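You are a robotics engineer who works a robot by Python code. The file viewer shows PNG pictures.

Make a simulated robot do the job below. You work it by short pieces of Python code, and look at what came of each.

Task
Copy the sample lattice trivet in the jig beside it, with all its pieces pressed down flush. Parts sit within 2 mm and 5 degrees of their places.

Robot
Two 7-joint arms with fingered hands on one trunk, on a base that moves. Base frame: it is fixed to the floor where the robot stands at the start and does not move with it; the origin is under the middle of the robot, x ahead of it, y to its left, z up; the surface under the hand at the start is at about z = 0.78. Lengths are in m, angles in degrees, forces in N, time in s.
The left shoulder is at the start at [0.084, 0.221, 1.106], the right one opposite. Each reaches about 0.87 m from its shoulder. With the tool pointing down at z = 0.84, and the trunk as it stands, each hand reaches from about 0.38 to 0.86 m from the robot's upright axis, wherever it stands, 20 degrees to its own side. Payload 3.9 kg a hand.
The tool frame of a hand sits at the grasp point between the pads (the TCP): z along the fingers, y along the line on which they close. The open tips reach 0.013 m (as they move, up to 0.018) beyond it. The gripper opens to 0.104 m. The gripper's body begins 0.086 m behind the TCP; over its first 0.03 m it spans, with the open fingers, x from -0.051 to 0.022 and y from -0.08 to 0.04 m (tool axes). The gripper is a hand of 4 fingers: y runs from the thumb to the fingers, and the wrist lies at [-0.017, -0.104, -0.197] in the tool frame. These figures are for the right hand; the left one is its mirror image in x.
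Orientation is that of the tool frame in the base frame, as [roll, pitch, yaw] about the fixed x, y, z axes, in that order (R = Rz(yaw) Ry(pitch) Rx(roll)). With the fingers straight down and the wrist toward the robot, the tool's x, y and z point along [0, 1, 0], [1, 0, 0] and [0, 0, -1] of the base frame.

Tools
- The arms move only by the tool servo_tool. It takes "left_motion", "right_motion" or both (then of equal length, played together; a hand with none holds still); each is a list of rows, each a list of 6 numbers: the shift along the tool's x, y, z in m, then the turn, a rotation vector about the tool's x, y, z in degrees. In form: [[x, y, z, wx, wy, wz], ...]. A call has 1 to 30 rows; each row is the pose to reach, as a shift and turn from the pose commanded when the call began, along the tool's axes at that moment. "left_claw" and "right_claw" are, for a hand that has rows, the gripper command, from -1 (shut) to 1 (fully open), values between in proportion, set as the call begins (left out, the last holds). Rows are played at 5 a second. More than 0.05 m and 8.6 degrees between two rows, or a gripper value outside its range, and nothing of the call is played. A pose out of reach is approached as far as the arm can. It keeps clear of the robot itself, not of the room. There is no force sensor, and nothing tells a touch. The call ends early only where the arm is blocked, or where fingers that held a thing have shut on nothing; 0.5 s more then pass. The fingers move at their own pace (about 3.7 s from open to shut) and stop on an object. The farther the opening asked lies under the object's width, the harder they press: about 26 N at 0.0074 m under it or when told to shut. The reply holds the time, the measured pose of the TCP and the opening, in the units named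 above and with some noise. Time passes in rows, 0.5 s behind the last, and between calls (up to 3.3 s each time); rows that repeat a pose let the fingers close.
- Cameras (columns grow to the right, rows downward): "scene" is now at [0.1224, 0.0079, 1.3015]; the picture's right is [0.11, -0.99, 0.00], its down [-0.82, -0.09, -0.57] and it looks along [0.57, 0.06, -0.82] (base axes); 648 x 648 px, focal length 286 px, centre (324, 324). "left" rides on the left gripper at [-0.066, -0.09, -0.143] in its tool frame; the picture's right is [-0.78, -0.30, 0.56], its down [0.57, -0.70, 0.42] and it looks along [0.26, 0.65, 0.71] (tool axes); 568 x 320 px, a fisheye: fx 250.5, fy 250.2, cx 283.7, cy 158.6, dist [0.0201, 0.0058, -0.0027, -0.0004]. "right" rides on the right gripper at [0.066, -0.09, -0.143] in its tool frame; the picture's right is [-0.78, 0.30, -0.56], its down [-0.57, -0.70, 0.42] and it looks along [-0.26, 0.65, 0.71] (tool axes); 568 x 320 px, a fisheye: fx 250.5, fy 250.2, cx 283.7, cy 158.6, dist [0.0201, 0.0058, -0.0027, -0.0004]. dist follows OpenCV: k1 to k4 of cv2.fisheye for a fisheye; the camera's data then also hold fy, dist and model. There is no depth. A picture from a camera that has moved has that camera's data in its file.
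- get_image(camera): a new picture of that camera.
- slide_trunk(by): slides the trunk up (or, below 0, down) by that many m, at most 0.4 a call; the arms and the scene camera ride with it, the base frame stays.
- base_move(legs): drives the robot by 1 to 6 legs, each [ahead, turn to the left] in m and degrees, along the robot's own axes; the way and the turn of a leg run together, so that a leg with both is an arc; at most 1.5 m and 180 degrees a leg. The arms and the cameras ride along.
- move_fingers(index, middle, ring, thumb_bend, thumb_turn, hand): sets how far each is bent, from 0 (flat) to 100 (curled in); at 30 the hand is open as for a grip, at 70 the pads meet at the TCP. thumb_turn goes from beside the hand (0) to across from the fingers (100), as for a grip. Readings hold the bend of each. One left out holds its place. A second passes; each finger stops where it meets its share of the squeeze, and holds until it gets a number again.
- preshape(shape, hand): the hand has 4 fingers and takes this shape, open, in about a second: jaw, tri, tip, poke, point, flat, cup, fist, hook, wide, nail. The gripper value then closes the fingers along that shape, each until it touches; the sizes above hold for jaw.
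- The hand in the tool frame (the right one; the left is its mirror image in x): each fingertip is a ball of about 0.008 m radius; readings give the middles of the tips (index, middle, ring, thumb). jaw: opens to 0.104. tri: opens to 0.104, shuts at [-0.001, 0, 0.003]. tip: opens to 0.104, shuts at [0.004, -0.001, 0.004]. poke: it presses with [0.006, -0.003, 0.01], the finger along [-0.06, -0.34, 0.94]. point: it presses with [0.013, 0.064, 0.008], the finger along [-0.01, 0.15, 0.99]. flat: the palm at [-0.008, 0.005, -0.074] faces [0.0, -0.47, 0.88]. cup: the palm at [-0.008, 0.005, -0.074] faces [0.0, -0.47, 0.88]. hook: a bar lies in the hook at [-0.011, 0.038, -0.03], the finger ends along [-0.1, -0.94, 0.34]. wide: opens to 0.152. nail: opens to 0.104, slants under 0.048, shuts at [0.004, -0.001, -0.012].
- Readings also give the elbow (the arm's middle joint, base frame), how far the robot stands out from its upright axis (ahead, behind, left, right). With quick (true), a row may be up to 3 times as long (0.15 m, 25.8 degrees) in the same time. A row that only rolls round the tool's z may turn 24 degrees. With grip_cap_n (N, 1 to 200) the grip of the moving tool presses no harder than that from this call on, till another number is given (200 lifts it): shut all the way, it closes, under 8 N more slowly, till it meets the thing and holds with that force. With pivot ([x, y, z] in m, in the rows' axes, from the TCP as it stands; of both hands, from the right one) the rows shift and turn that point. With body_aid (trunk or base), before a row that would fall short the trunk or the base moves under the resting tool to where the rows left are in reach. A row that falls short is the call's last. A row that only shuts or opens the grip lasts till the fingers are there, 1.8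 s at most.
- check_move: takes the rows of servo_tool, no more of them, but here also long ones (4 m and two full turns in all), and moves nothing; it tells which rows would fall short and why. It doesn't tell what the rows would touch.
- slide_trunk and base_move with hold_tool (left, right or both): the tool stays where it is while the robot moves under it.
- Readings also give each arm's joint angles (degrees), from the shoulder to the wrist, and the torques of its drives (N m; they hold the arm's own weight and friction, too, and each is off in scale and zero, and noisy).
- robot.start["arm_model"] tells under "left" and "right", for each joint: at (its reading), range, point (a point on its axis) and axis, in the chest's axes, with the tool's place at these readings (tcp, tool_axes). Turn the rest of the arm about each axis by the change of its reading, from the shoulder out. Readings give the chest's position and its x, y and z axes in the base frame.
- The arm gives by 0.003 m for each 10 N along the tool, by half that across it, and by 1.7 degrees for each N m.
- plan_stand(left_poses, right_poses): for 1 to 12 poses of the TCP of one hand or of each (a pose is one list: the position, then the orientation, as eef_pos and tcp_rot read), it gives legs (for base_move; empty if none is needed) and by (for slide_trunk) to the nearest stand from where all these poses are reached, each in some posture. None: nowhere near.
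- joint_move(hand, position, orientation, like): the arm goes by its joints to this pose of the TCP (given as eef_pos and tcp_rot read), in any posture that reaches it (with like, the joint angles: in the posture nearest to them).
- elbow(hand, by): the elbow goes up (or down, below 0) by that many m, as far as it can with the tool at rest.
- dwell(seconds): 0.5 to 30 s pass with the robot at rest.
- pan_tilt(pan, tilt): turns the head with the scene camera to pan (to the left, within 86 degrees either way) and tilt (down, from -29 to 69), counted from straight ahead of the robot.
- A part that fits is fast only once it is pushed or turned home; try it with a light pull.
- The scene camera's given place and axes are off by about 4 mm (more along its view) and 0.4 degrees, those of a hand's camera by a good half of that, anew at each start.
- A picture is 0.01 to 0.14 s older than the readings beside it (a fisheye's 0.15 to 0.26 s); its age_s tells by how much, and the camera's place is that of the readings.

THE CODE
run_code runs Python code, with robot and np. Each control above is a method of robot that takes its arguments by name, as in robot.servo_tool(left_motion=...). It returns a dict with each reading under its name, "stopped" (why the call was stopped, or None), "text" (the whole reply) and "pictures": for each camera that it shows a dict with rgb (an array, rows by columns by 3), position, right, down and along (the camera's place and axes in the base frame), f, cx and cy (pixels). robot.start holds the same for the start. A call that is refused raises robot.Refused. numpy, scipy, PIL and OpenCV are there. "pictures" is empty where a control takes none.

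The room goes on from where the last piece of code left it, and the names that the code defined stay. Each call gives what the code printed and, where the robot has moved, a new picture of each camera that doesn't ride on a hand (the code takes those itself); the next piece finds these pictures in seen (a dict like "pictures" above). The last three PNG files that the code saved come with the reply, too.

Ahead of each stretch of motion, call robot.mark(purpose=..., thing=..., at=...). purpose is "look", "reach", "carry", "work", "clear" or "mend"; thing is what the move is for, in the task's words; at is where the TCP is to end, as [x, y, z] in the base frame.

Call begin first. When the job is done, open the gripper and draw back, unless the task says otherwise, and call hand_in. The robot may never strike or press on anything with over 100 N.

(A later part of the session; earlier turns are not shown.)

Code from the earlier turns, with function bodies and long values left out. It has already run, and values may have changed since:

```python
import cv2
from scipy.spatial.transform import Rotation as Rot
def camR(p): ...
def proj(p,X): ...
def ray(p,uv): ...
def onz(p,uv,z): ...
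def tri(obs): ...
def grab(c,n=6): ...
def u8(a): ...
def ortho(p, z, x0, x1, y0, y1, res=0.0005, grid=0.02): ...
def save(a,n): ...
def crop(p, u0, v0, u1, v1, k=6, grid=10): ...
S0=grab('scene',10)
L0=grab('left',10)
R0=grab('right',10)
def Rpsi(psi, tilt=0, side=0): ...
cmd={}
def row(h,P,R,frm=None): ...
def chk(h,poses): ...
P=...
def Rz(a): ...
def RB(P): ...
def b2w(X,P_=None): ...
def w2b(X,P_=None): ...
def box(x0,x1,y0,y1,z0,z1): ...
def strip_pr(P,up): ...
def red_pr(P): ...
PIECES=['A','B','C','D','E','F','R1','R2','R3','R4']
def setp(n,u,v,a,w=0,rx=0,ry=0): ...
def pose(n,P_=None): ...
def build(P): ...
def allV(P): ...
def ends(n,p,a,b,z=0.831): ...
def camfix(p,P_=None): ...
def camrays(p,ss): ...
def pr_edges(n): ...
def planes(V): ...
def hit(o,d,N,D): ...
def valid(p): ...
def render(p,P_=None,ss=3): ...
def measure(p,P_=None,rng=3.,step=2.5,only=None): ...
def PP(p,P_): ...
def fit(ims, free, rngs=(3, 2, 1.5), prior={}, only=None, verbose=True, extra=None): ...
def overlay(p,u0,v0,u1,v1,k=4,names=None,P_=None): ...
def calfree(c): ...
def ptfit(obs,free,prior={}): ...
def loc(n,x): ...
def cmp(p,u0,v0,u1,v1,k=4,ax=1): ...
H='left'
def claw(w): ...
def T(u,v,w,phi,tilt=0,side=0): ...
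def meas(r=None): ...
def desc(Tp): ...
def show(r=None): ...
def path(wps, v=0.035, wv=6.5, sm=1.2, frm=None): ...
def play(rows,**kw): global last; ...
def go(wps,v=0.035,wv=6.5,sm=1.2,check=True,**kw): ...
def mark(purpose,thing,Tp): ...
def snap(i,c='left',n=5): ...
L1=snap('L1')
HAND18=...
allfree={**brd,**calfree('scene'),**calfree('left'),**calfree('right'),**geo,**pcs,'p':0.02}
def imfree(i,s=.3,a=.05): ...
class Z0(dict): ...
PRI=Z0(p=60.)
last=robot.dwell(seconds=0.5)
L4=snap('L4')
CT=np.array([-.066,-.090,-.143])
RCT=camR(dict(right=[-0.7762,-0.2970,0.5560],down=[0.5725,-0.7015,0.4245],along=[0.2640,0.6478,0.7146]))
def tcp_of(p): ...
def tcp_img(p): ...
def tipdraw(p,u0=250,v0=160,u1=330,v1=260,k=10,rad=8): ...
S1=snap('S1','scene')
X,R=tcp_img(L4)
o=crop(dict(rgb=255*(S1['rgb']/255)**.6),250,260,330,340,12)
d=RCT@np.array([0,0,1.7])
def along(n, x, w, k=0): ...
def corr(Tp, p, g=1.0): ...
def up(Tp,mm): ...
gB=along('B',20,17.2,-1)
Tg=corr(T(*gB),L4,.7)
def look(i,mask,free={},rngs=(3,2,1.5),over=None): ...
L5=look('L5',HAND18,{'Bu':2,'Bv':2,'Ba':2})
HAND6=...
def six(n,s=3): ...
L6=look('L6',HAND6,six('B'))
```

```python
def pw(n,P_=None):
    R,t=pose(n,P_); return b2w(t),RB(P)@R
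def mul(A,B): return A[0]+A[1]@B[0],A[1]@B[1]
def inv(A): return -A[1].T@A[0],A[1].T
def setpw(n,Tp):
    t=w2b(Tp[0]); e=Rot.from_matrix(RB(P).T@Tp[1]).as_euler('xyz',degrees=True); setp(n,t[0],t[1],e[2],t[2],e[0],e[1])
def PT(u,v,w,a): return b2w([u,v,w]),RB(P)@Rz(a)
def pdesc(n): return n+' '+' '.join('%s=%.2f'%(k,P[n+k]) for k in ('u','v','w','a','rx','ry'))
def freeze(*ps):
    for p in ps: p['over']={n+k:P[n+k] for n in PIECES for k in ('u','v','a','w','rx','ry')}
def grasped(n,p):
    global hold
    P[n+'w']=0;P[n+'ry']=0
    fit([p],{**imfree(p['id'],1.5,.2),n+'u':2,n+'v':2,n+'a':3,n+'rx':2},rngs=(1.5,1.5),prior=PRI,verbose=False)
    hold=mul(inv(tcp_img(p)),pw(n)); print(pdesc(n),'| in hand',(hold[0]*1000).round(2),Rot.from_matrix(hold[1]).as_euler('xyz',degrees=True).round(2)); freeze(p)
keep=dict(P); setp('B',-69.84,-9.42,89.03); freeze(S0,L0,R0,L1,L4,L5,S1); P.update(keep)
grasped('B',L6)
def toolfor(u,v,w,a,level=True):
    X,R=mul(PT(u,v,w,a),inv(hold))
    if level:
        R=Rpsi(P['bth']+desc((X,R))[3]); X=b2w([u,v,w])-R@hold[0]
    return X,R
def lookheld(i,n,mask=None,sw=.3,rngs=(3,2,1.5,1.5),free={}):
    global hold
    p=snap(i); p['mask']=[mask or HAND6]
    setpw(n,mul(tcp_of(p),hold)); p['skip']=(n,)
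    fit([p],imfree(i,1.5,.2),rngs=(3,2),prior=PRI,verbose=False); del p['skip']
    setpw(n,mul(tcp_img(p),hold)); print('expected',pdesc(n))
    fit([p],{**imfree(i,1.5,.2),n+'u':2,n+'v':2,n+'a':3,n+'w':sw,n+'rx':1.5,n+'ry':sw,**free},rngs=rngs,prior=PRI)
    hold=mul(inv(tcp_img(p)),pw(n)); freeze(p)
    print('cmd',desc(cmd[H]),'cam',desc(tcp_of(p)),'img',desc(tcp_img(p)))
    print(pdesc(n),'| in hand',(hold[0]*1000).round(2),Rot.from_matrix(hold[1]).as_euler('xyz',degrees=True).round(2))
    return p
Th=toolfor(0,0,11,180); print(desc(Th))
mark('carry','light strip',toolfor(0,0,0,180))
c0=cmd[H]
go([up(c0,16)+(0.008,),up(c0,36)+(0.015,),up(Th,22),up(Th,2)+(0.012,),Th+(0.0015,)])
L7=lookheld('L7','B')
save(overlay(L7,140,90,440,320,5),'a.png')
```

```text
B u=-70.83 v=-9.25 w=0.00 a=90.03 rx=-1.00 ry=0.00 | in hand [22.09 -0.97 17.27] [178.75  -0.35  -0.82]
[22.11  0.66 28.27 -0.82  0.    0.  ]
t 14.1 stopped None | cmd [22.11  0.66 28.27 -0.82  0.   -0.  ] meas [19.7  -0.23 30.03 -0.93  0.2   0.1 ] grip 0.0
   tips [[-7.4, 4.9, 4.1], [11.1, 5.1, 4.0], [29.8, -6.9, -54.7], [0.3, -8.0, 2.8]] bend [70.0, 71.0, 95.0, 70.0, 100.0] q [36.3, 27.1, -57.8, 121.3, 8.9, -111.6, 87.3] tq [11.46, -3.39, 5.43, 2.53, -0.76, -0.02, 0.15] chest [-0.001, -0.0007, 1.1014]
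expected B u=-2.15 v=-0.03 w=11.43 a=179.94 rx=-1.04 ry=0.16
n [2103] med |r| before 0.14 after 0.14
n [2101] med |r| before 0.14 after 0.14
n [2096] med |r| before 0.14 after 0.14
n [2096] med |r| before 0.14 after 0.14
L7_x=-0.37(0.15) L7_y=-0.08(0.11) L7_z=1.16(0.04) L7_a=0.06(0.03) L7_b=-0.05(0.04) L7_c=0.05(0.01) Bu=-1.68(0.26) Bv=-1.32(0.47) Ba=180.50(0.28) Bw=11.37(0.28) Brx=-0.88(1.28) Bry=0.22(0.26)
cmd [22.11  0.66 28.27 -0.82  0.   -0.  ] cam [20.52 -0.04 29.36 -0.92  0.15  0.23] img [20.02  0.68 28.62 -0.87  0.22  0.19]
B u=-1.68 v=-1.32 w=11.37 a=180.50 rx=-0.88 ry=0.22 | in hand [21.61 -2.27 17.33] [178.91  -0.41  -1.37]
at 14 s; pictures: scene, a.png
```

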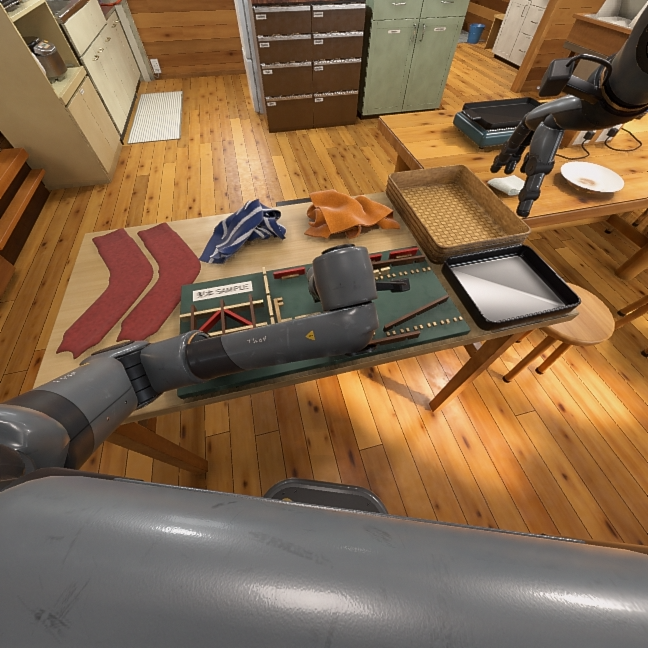

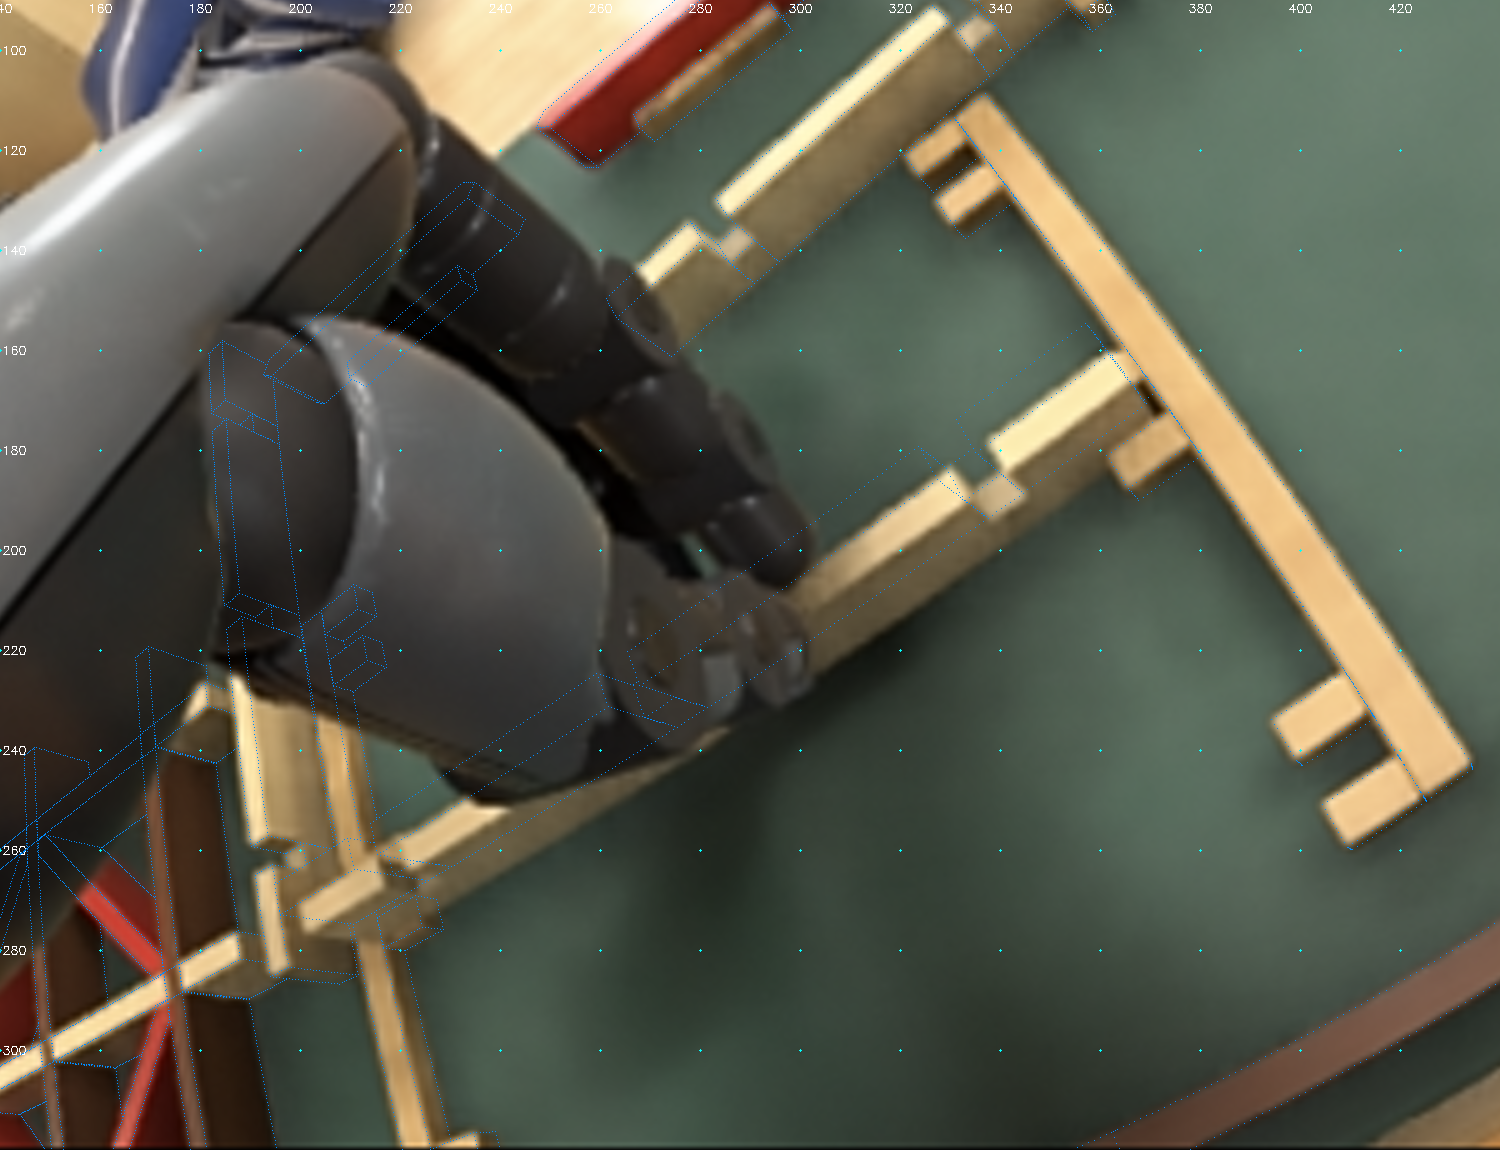

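```python
print(last['text'])
del L7['over']
setp('B',-1.5,-1,180,3,0,-2)
ptfit([(L7,loc('B',(85,3,18)),(201,276.5)),(L7,loc('B',(85,-3,18)),(199.3,271)),(L7,loc('B',(-85,-3,18)),(362.5,160)),(L7,loc('B',(-63.2,-3,18)),(337,178.3)),(L7,loc('B',(-56.8,-3,18)),(329.8,183.3)),(L7,loc('B',(63.2,3,18)),(216.8,268))],{'Bu':3,'Bv':3,'Ba':3,'Bw':5,'Bry':3})
fit([L7],six('B',4),rngs=(2,1.5,1.5,1.5))
save(overlay(L7,140,90,440,320,5),'a.png');save(crop(L7,170,230,270,310,12),'b.png');save(crop(L7,260,140,400,250,10),'c.png')
```

```text
time_s: 14.1
left_eef_pos: [0.4837, 0.0283, 0.8287]
left_tcp_rot: [-179.8, -0.1, 109.6]
left_grip_width: 0.0
left_shape: tri
left_bend: [70.0, 71.0, 95.0, 70.0, 100.0]
left_fingertips: [[-0.0074, 0.0049, 0.0041], [0.0111, 0.0051, 0.004], [0.0298, -0.0069, -0.0547], [0.0003, -0.008, 0.0028]]
left_joint angles: [36.3, 27.1, -57.8, 121.3, 8.9, -111.6, 87.3]
left_joint torques: [11.46, -3.39, 5.43, 2.53, -0.76, -0.02, 0.15]
left_elbow: [0.266, 0.3133, 0.8988]
right_eef_pos: [0.5818, -0.2373, 1.0486]
right_tcp_rot: [-179.9, 0.0, 89.9]
right_grip_width: 0.1038
right_shape: jaw
right_bend: [30.0, 30.0, 30.0, 30.0, 98.0]
right_fingertips: [[0.0122, 0.059, 0.0036], [-0.0112, 0.0596, 0.0037], [-0.0347, 0.0582, -0.0006], [-0.0003, -0.0602, 0.0004]]
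right_joint angles: [56.9, 74.5, -26.9, 100.0, -108.5, 85.6, -147.1]
right_joint torques: [14.35, 7.6, 10.02, 0.52, 0.35, -0.63, 0.04]
right_elbow: [0.2433, -0.4655, 1.114]
left joints allow a turn about the tool's z of: [280.0, -60.0]
trunk travel left (down, up): [-0.554, 0.386]
robot x, y, heading: [0.0012, -0.0011, 0.0]
stands out: [0.658, 0.235, 0.379, 0.541]
chest position: [-0.001, -0.0007, 1.1014]
chest axes: [[1.0, 0.0, 0.0001], [0.0, 1.0, 0.0002], [-0.0001, -0.0002, 1.0]]
head pan, tilt: [6.3, 55.2]
{'Bu': -1.53, 'Bv': -3.32, 'Ba': 181.89, 'Bw': 3.9, 'Bry': -1.64} [-0.1  0.3  0.4 -0.1 -0.4 -0.1  0.3 -0.   0.2  0.3 -0.4 -0.5]
n [2218] med |r| before 0.15 after 0.13
n [2216] med |r| before 0.13 after 0.13
n [2216] med |r| before 0.13 after 0.13
n [2216] med |r| before 0.13 after 0.13
Bu=-1.99(0.43) Bv=-2.60(0.49) Ba=182.17(0.39) Bw=3.06(0.96) Brx=0.04(0.60) Bry=-2.20(0.68)
at 14 s; pictures: a.png, b.png, c.png
```

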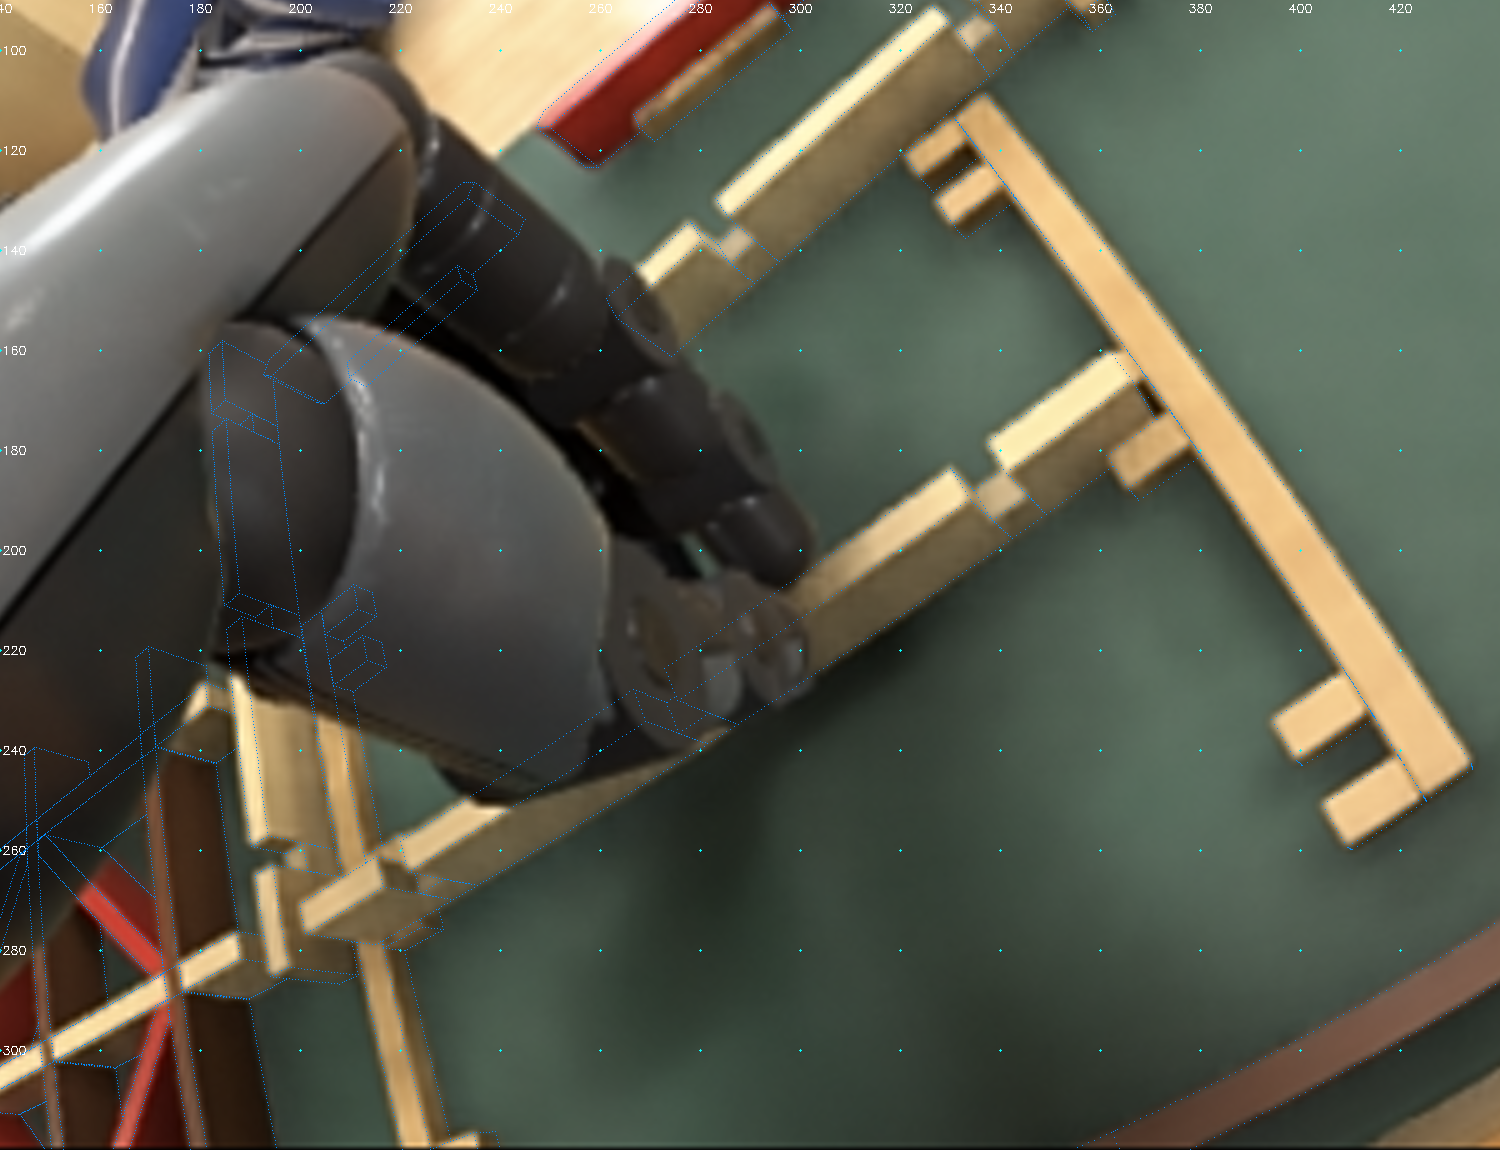

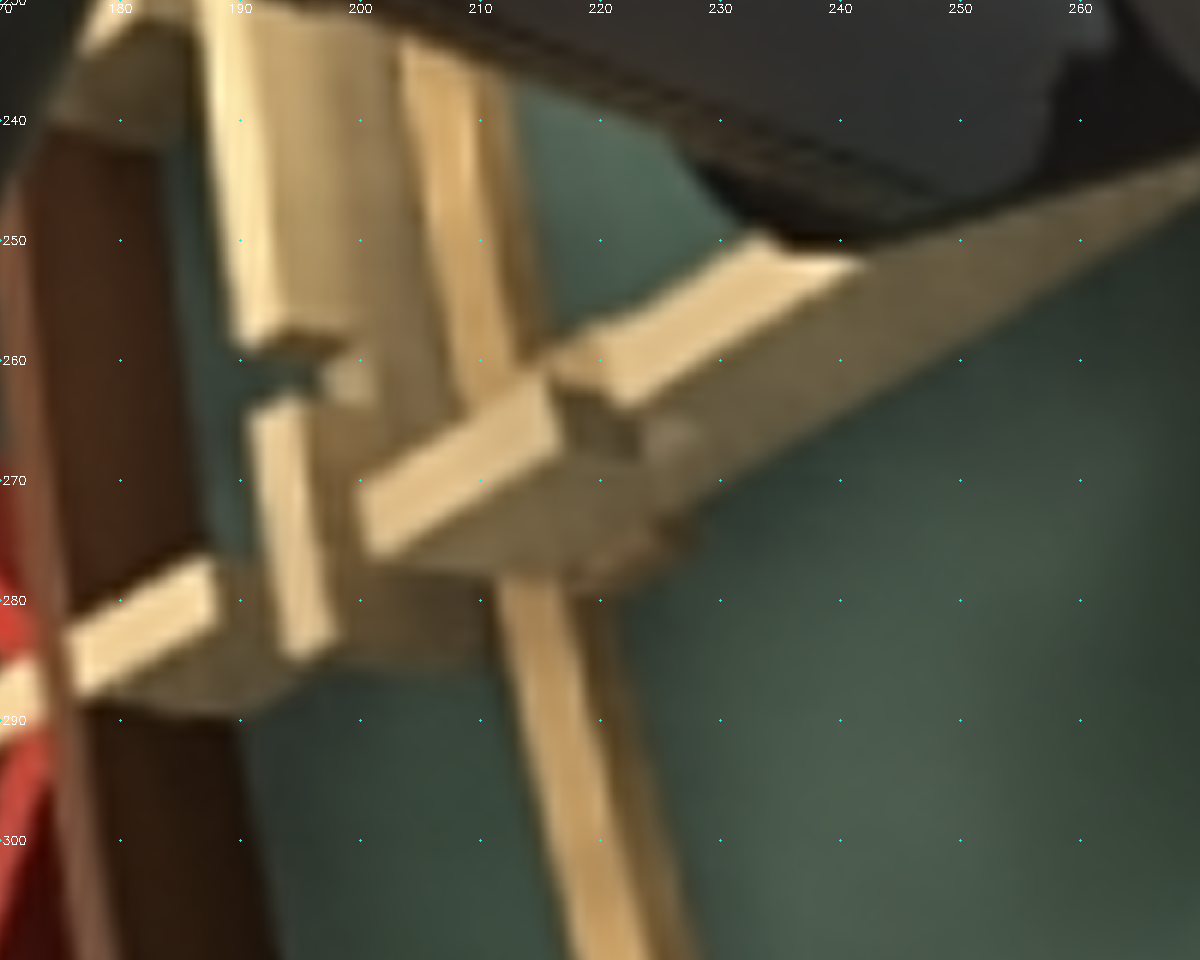

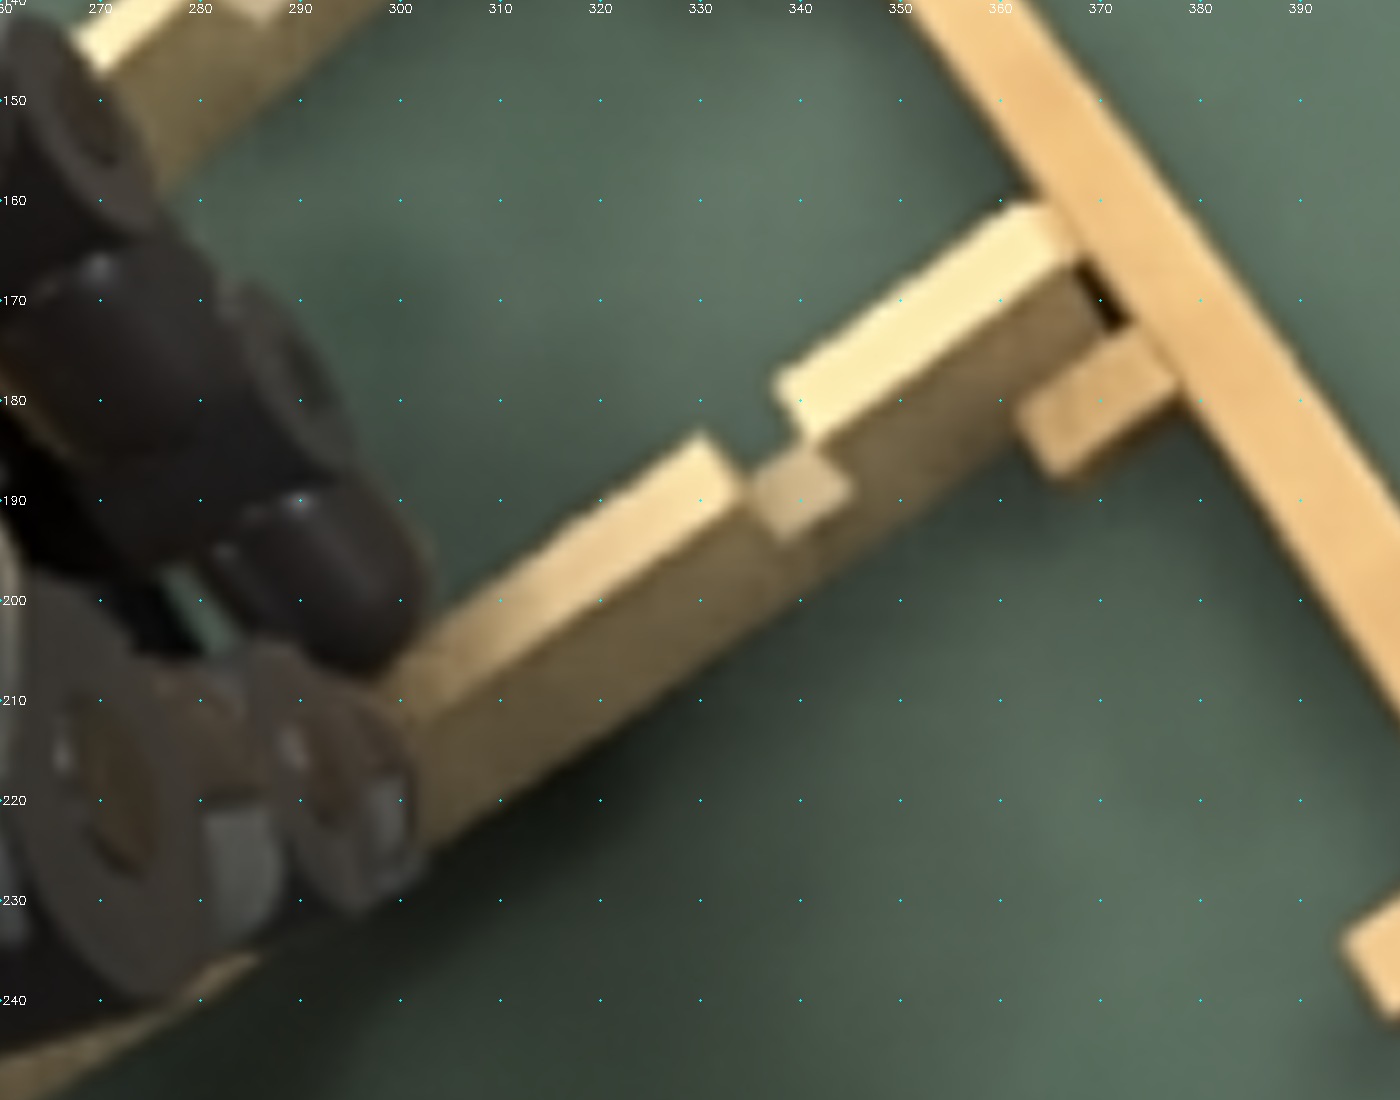

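```python
freeze(L7)
# planned in-hand pose: centre 22 mm along tool x, underside 12.6 mm beyond the TCP
hold=(np.array([0.022,-0.0004,0.0126]),Rot.from_euler('x',180,degrees=True).as_matrix())
P['Brx']=0
Tg=mul(pw('B'),inv(hold)); print(desc(Tg))
Tc=corr(Tg,L7,.7)
mark('mend','light strip',Tc)
rows=[[0,0,0,0,0,0]]*2+path([up(Tc,2)+(0.006,),Tc+(0.0015,)])
play(rows,left_claw=claw(18))
L8=look('L8',HAND18,six('B',1))
save(overlay(L8,140,90,440,320,5),'a.png');save(tipdraw(L7),'b.png')
```

```text
[20.45 -1.35 14.8   2.17  0.    2.2 ]
t 17.1 stopped None | cmd [21.9  -1.37 14.56  2.21 -0.14  2.06] meas [20.84 -1.19 16.03  2.06 -0.2   1.9 ] grip 0.0166
   tips [[-7.6, 16.7, 3.7], [11.0, 16.3, 3.5], [30.0, -7.2, -54.2], [0.8, -17.0, 2.4]] bend [64.0, 63.0, 95.0, 64.0, 100.0] q [36.4, 25.4, -59.6, 118.5, 7.2, -113.4, 89.5] tq [11.58, -3.36, 5.73, 3.24, -0.93, 0.09, 0.15] chest [-0.0007, -0.0007, 1.1014]
n [1792] med |r| before 0.63 after 0.15
n [2072] med |r| before 0.15 after 0.13
n [2151] med |r| before 0.13 after 0.13
L8_x=-0.84(0.14) L8_y=0.01(0.10) L8_z=1.55(0.04) L8_a=0.02(0.03) L8_b=-0.06(0.04) L8_c=-0.04(0.01) Bu=-2.11(0.29) Bv=-2.51(0.32) Ba=182.33(0.24) Bw=2.80(0.54) Brx=-0.23(0.52) Bry=-2.44(0.36)
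cmd [21.9  -1.37 14.56  2.21 -0.14  2.06] cam [21.71 -2.35 16.44  2.19 -0.22  1.89] img [20.68 -1.24 15.72  2.15 -0.16  1.88]
at 17 s; pictures: scene, a.png, b.png
```

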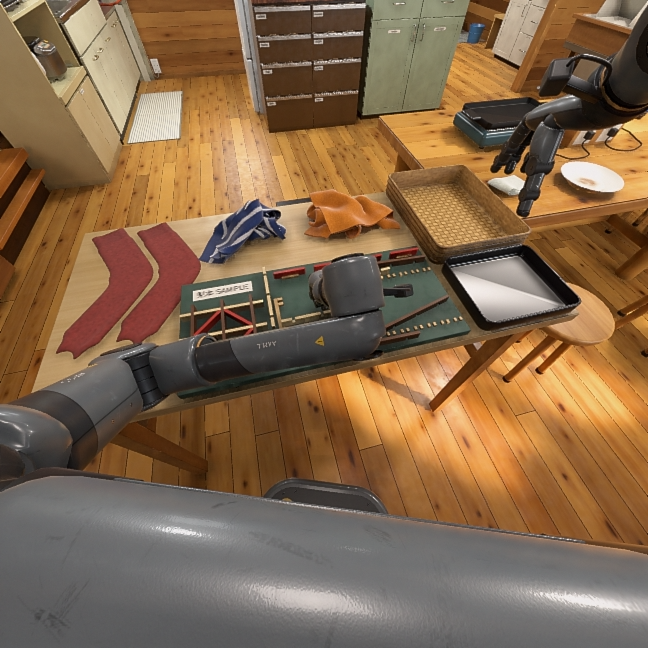

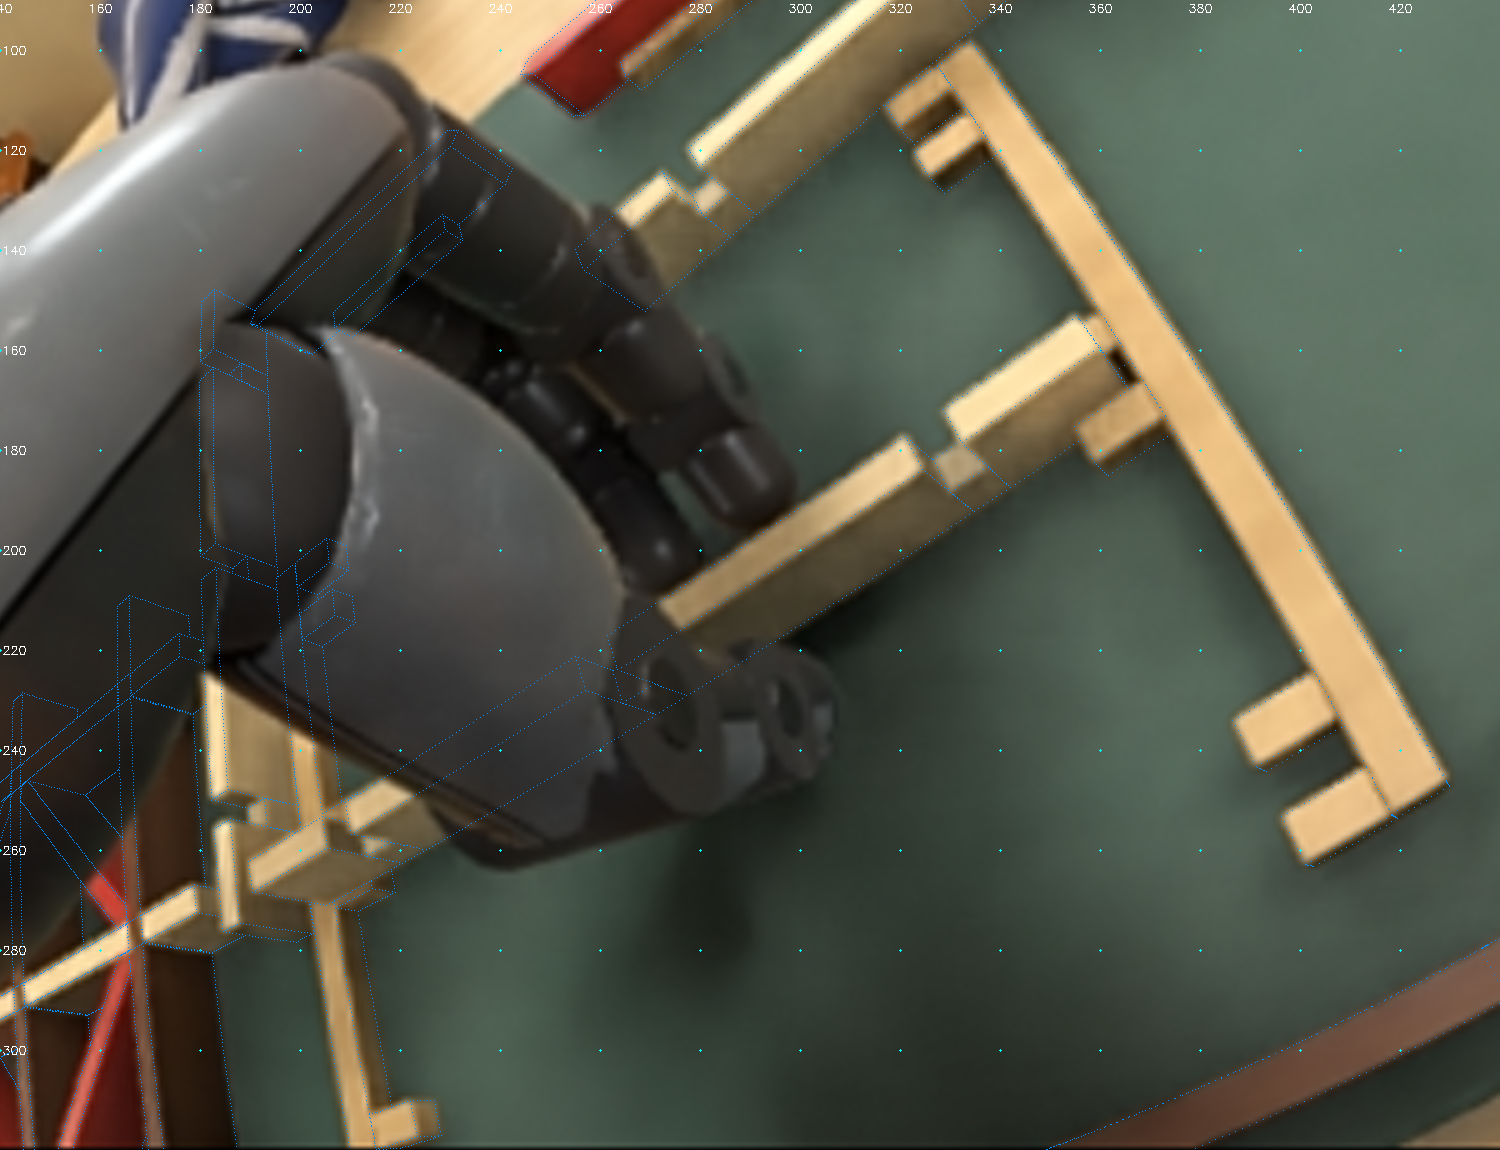

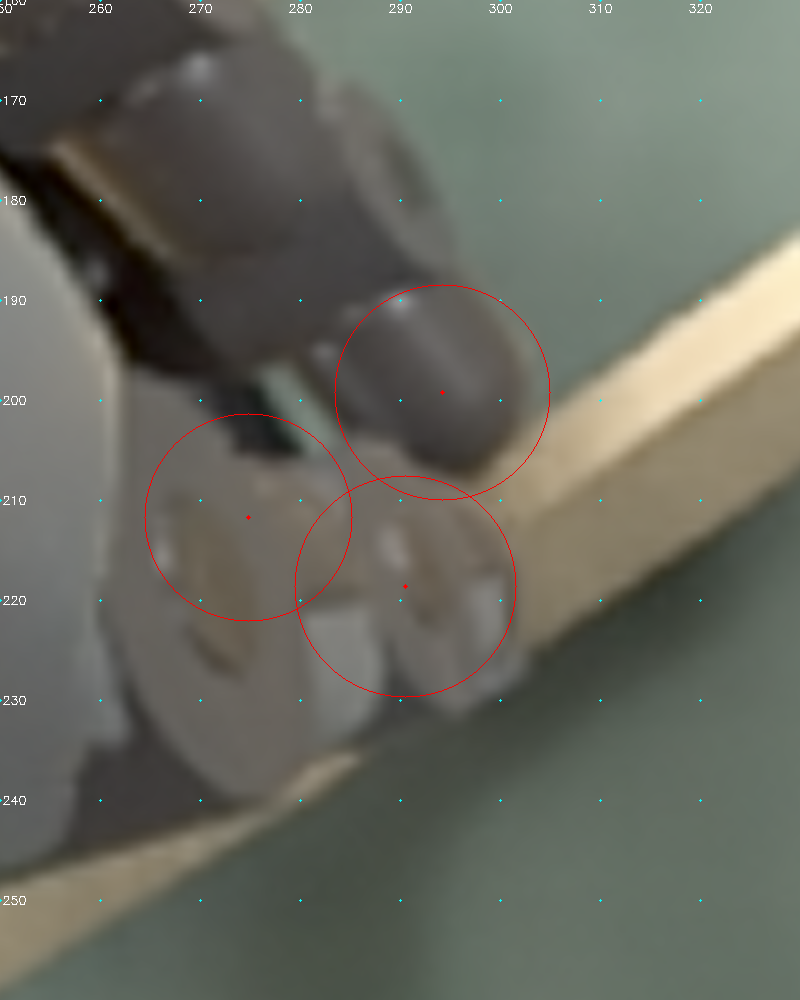

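```python
play([[0,0,0.0009,0,0,0]]*6,left_claw=-1,grip_cap_n=5)
L9=look('L9',HAND6,six('B',1)); freeze(L9)
def inhand(n,p):
    h=mul(inv(tcp_img(p)),pw(n)); print(pdesc(n),'| in hand',(h[0]*1000).round(2),Rot.from_matrix(h[1]).as_euler('xyz',degrees=True).round(2)); return h
hold=inhand('B',L9)
save(overlay(L9,140,90,440,320,5),'a.png');save(tipdraw(L9),'b.png')
```

```text
t 19.3 stopped None | cmd [21.87 -1.37 13.66  2.21 -0.14  2.06] meas [20.59 -0.99 15.83  2.06 -0.2   1.9 ] grip 0.0012
   tips [[-7.2, 9.3, 4.8], [11.5, 9.5, 3.6], [29.7, -6.3, -63.2], [-0.1, -9.1, 2.7]] bend [69.0, 69.0, 100.0, 70.0, 100.0] q [36.4, 25.4, -59.7, 118.4, 7.2, -113.2, 89.5] tq [12.2, -3.24, 5.3, 2.94, -1.02, -0.01, 0.23] chest [-0.0008, -0.0007, 1.1014]
n [1833] med |r| before 0.50 after 0.14
n [2145] med |r| before 0.16 after 0.13
n [2158] med |r| before 0.12 after 0.12
L9_x=-0.85(0.14) L9_y=0.01(0.10) L9_z=1.40(0.04) L9_a=0.02(0.03) L9_b=-0.07(0.04) L9_c=0.05(0.01) Bu=-2.37(0.25) Bv=-1.48(0.29) Ba=181.54(0.21) Bw=3.06(0.48) Brx=1.38(0.52) Bry=-2.28(0.33)
cmd [21.87 -1.37 13.66  2.21 -0.14  2.06] cam [21.21 -1.86 15.51  2.08 -0.21  1.97] img [20.27 -0.87 14.85  2.1  -0.16  1.89]
B u=-2.37 v=-1.48 w=3.06 a=181.54 rx=1.38 ry=-2.28 | in hand [22.24  0.18 12.53] [-178.48    0.39    0.56]
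at 19 s; pictures: scene, a.png, b.png
```

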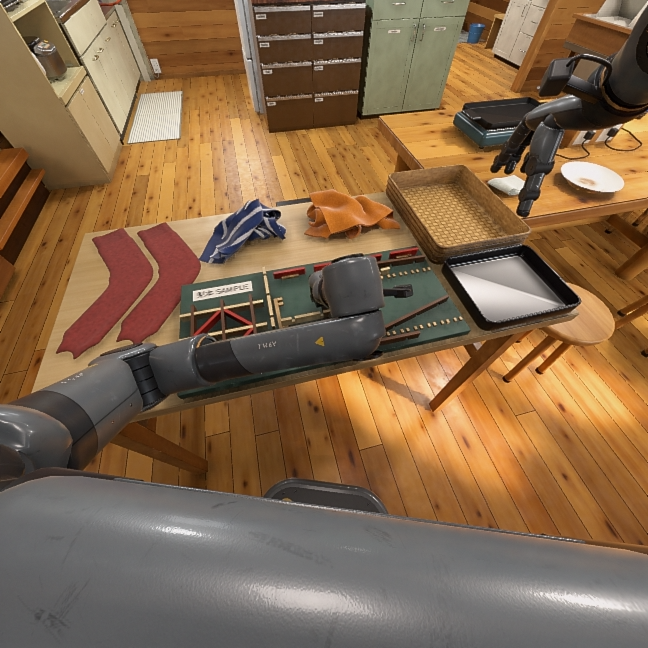

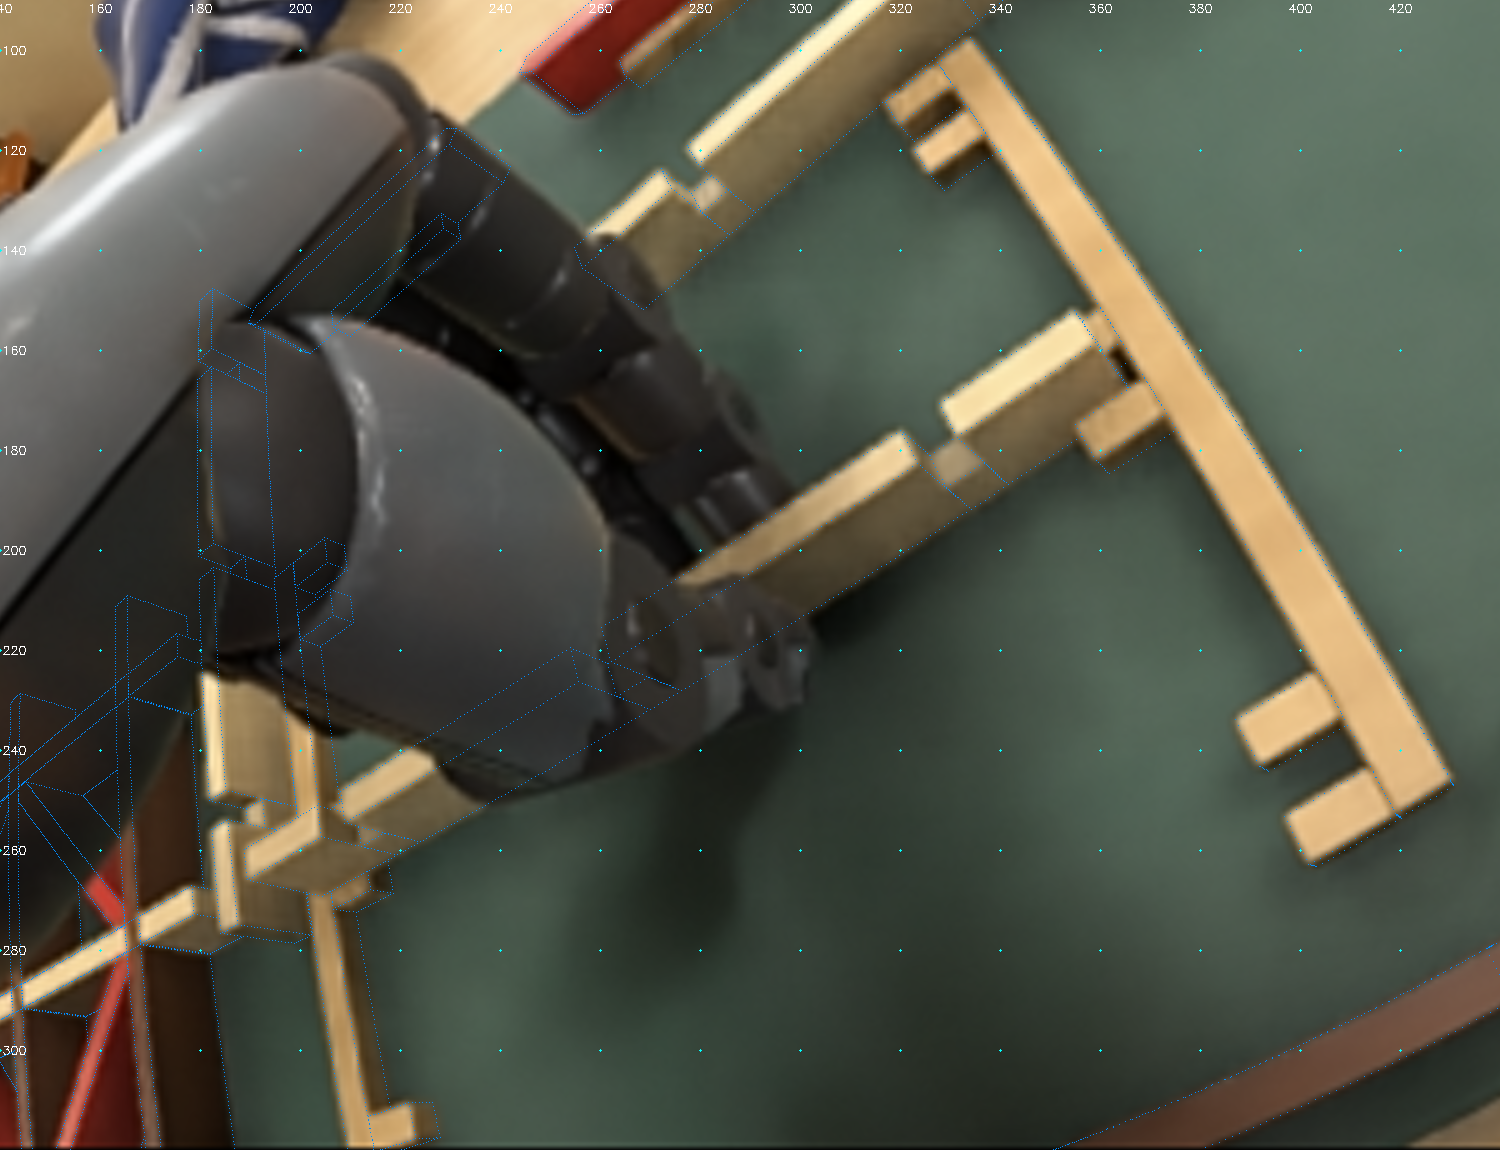

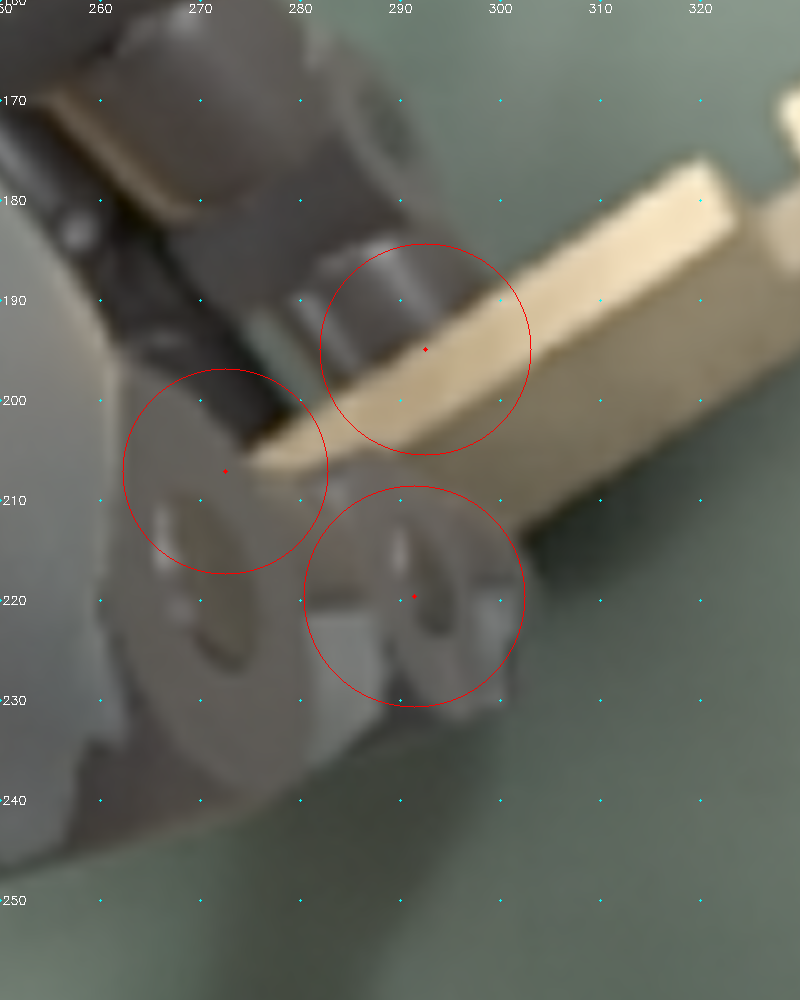

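```python
def PT(u,v,w,a,rx=0,ry=0): return b2w([u,v,w]),RB(P)@Rz(a)@Rot.from_euler('xy',[rx,ry],degrees=True).as_matrix()
def want(n,*a):
    # command that brings held piece n from its measured pose to the given one
    return mul(mul(PT(*a),inv(pw(n))),cmd[H])
Ta=want('B',0,0,4.3,180,1.0,-2.2)
mark('mend','light strip',want('B',0,0,0,180))
go([Ta+(0.0015,)],sm=.8)
L10=lookheld('L10','B',sw=.5)
save(overlay(L10,140,90,440,320,5),'a.png')
```

```text
t 20.3 stopped None | cmd [24.22 -0.61 14.92  0.66 -0.52  1.98] meas [23.15 -1.31 16.93  0.76 -0.1   2.  ] grip 0.0012
   tips [[-7.2, 9.3, 4.8], [11.5, 9.5, 3.6], [29.7, -6.3, -63.2], [0.7, -8.7, 2.5]] bend [69.0, 69.0, 100.0, 70.0, 100.0] q [36.7, 25.4, -59.7, 118.3, 7.5, -112.6, 88.6] tq [13.08, -3.93, 5.83, 3.32, -0.97, 0.49, 0.27] chest [-0.0009, -0.0004, 1.1014]
expected B u=0.29 v=-0.86 w=3.91 a=-179.51 rx=1.38 ry=-2.30
n [2020] med |r| before 0.17 after 0.13
n [2060] med |r| before 0.12 after 0.12
n [2057] med |r| before 0.13 after 0.12
n [2057] med |r| before 0.13 after 0.12
L10_x=-1.00(0.14) L10_y=-0.83(0.10) L10_z=1.97(0.04) L10_a=0.20(0.03) L10_b=0.01(0.04) L10_c=0.16(0.01) Bu=0.34(0.19) Bv=-1.00(0.24) Ba=-178.99(0.17) Bw=3.94(0.35) Brx=1.74(0.53) Bry=-2.04(0.25)
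cmd [24.22 -0.61 14.92  0.66 -0.52  1.98] cam [24.05 -1.99 16.17  0.9  -0.23  1.99] img [22.9  -0.39 15.51  1.14 -0.13  1.95]
B u=0.34 v=-1.00 w=3.94 a=-178.99 rx=1.74 ry=-2.04 | in hand [22.16 -0.2  12.33] [-178.14    0.09    0.13]
at 20 s; pictures: scene, a.png
```

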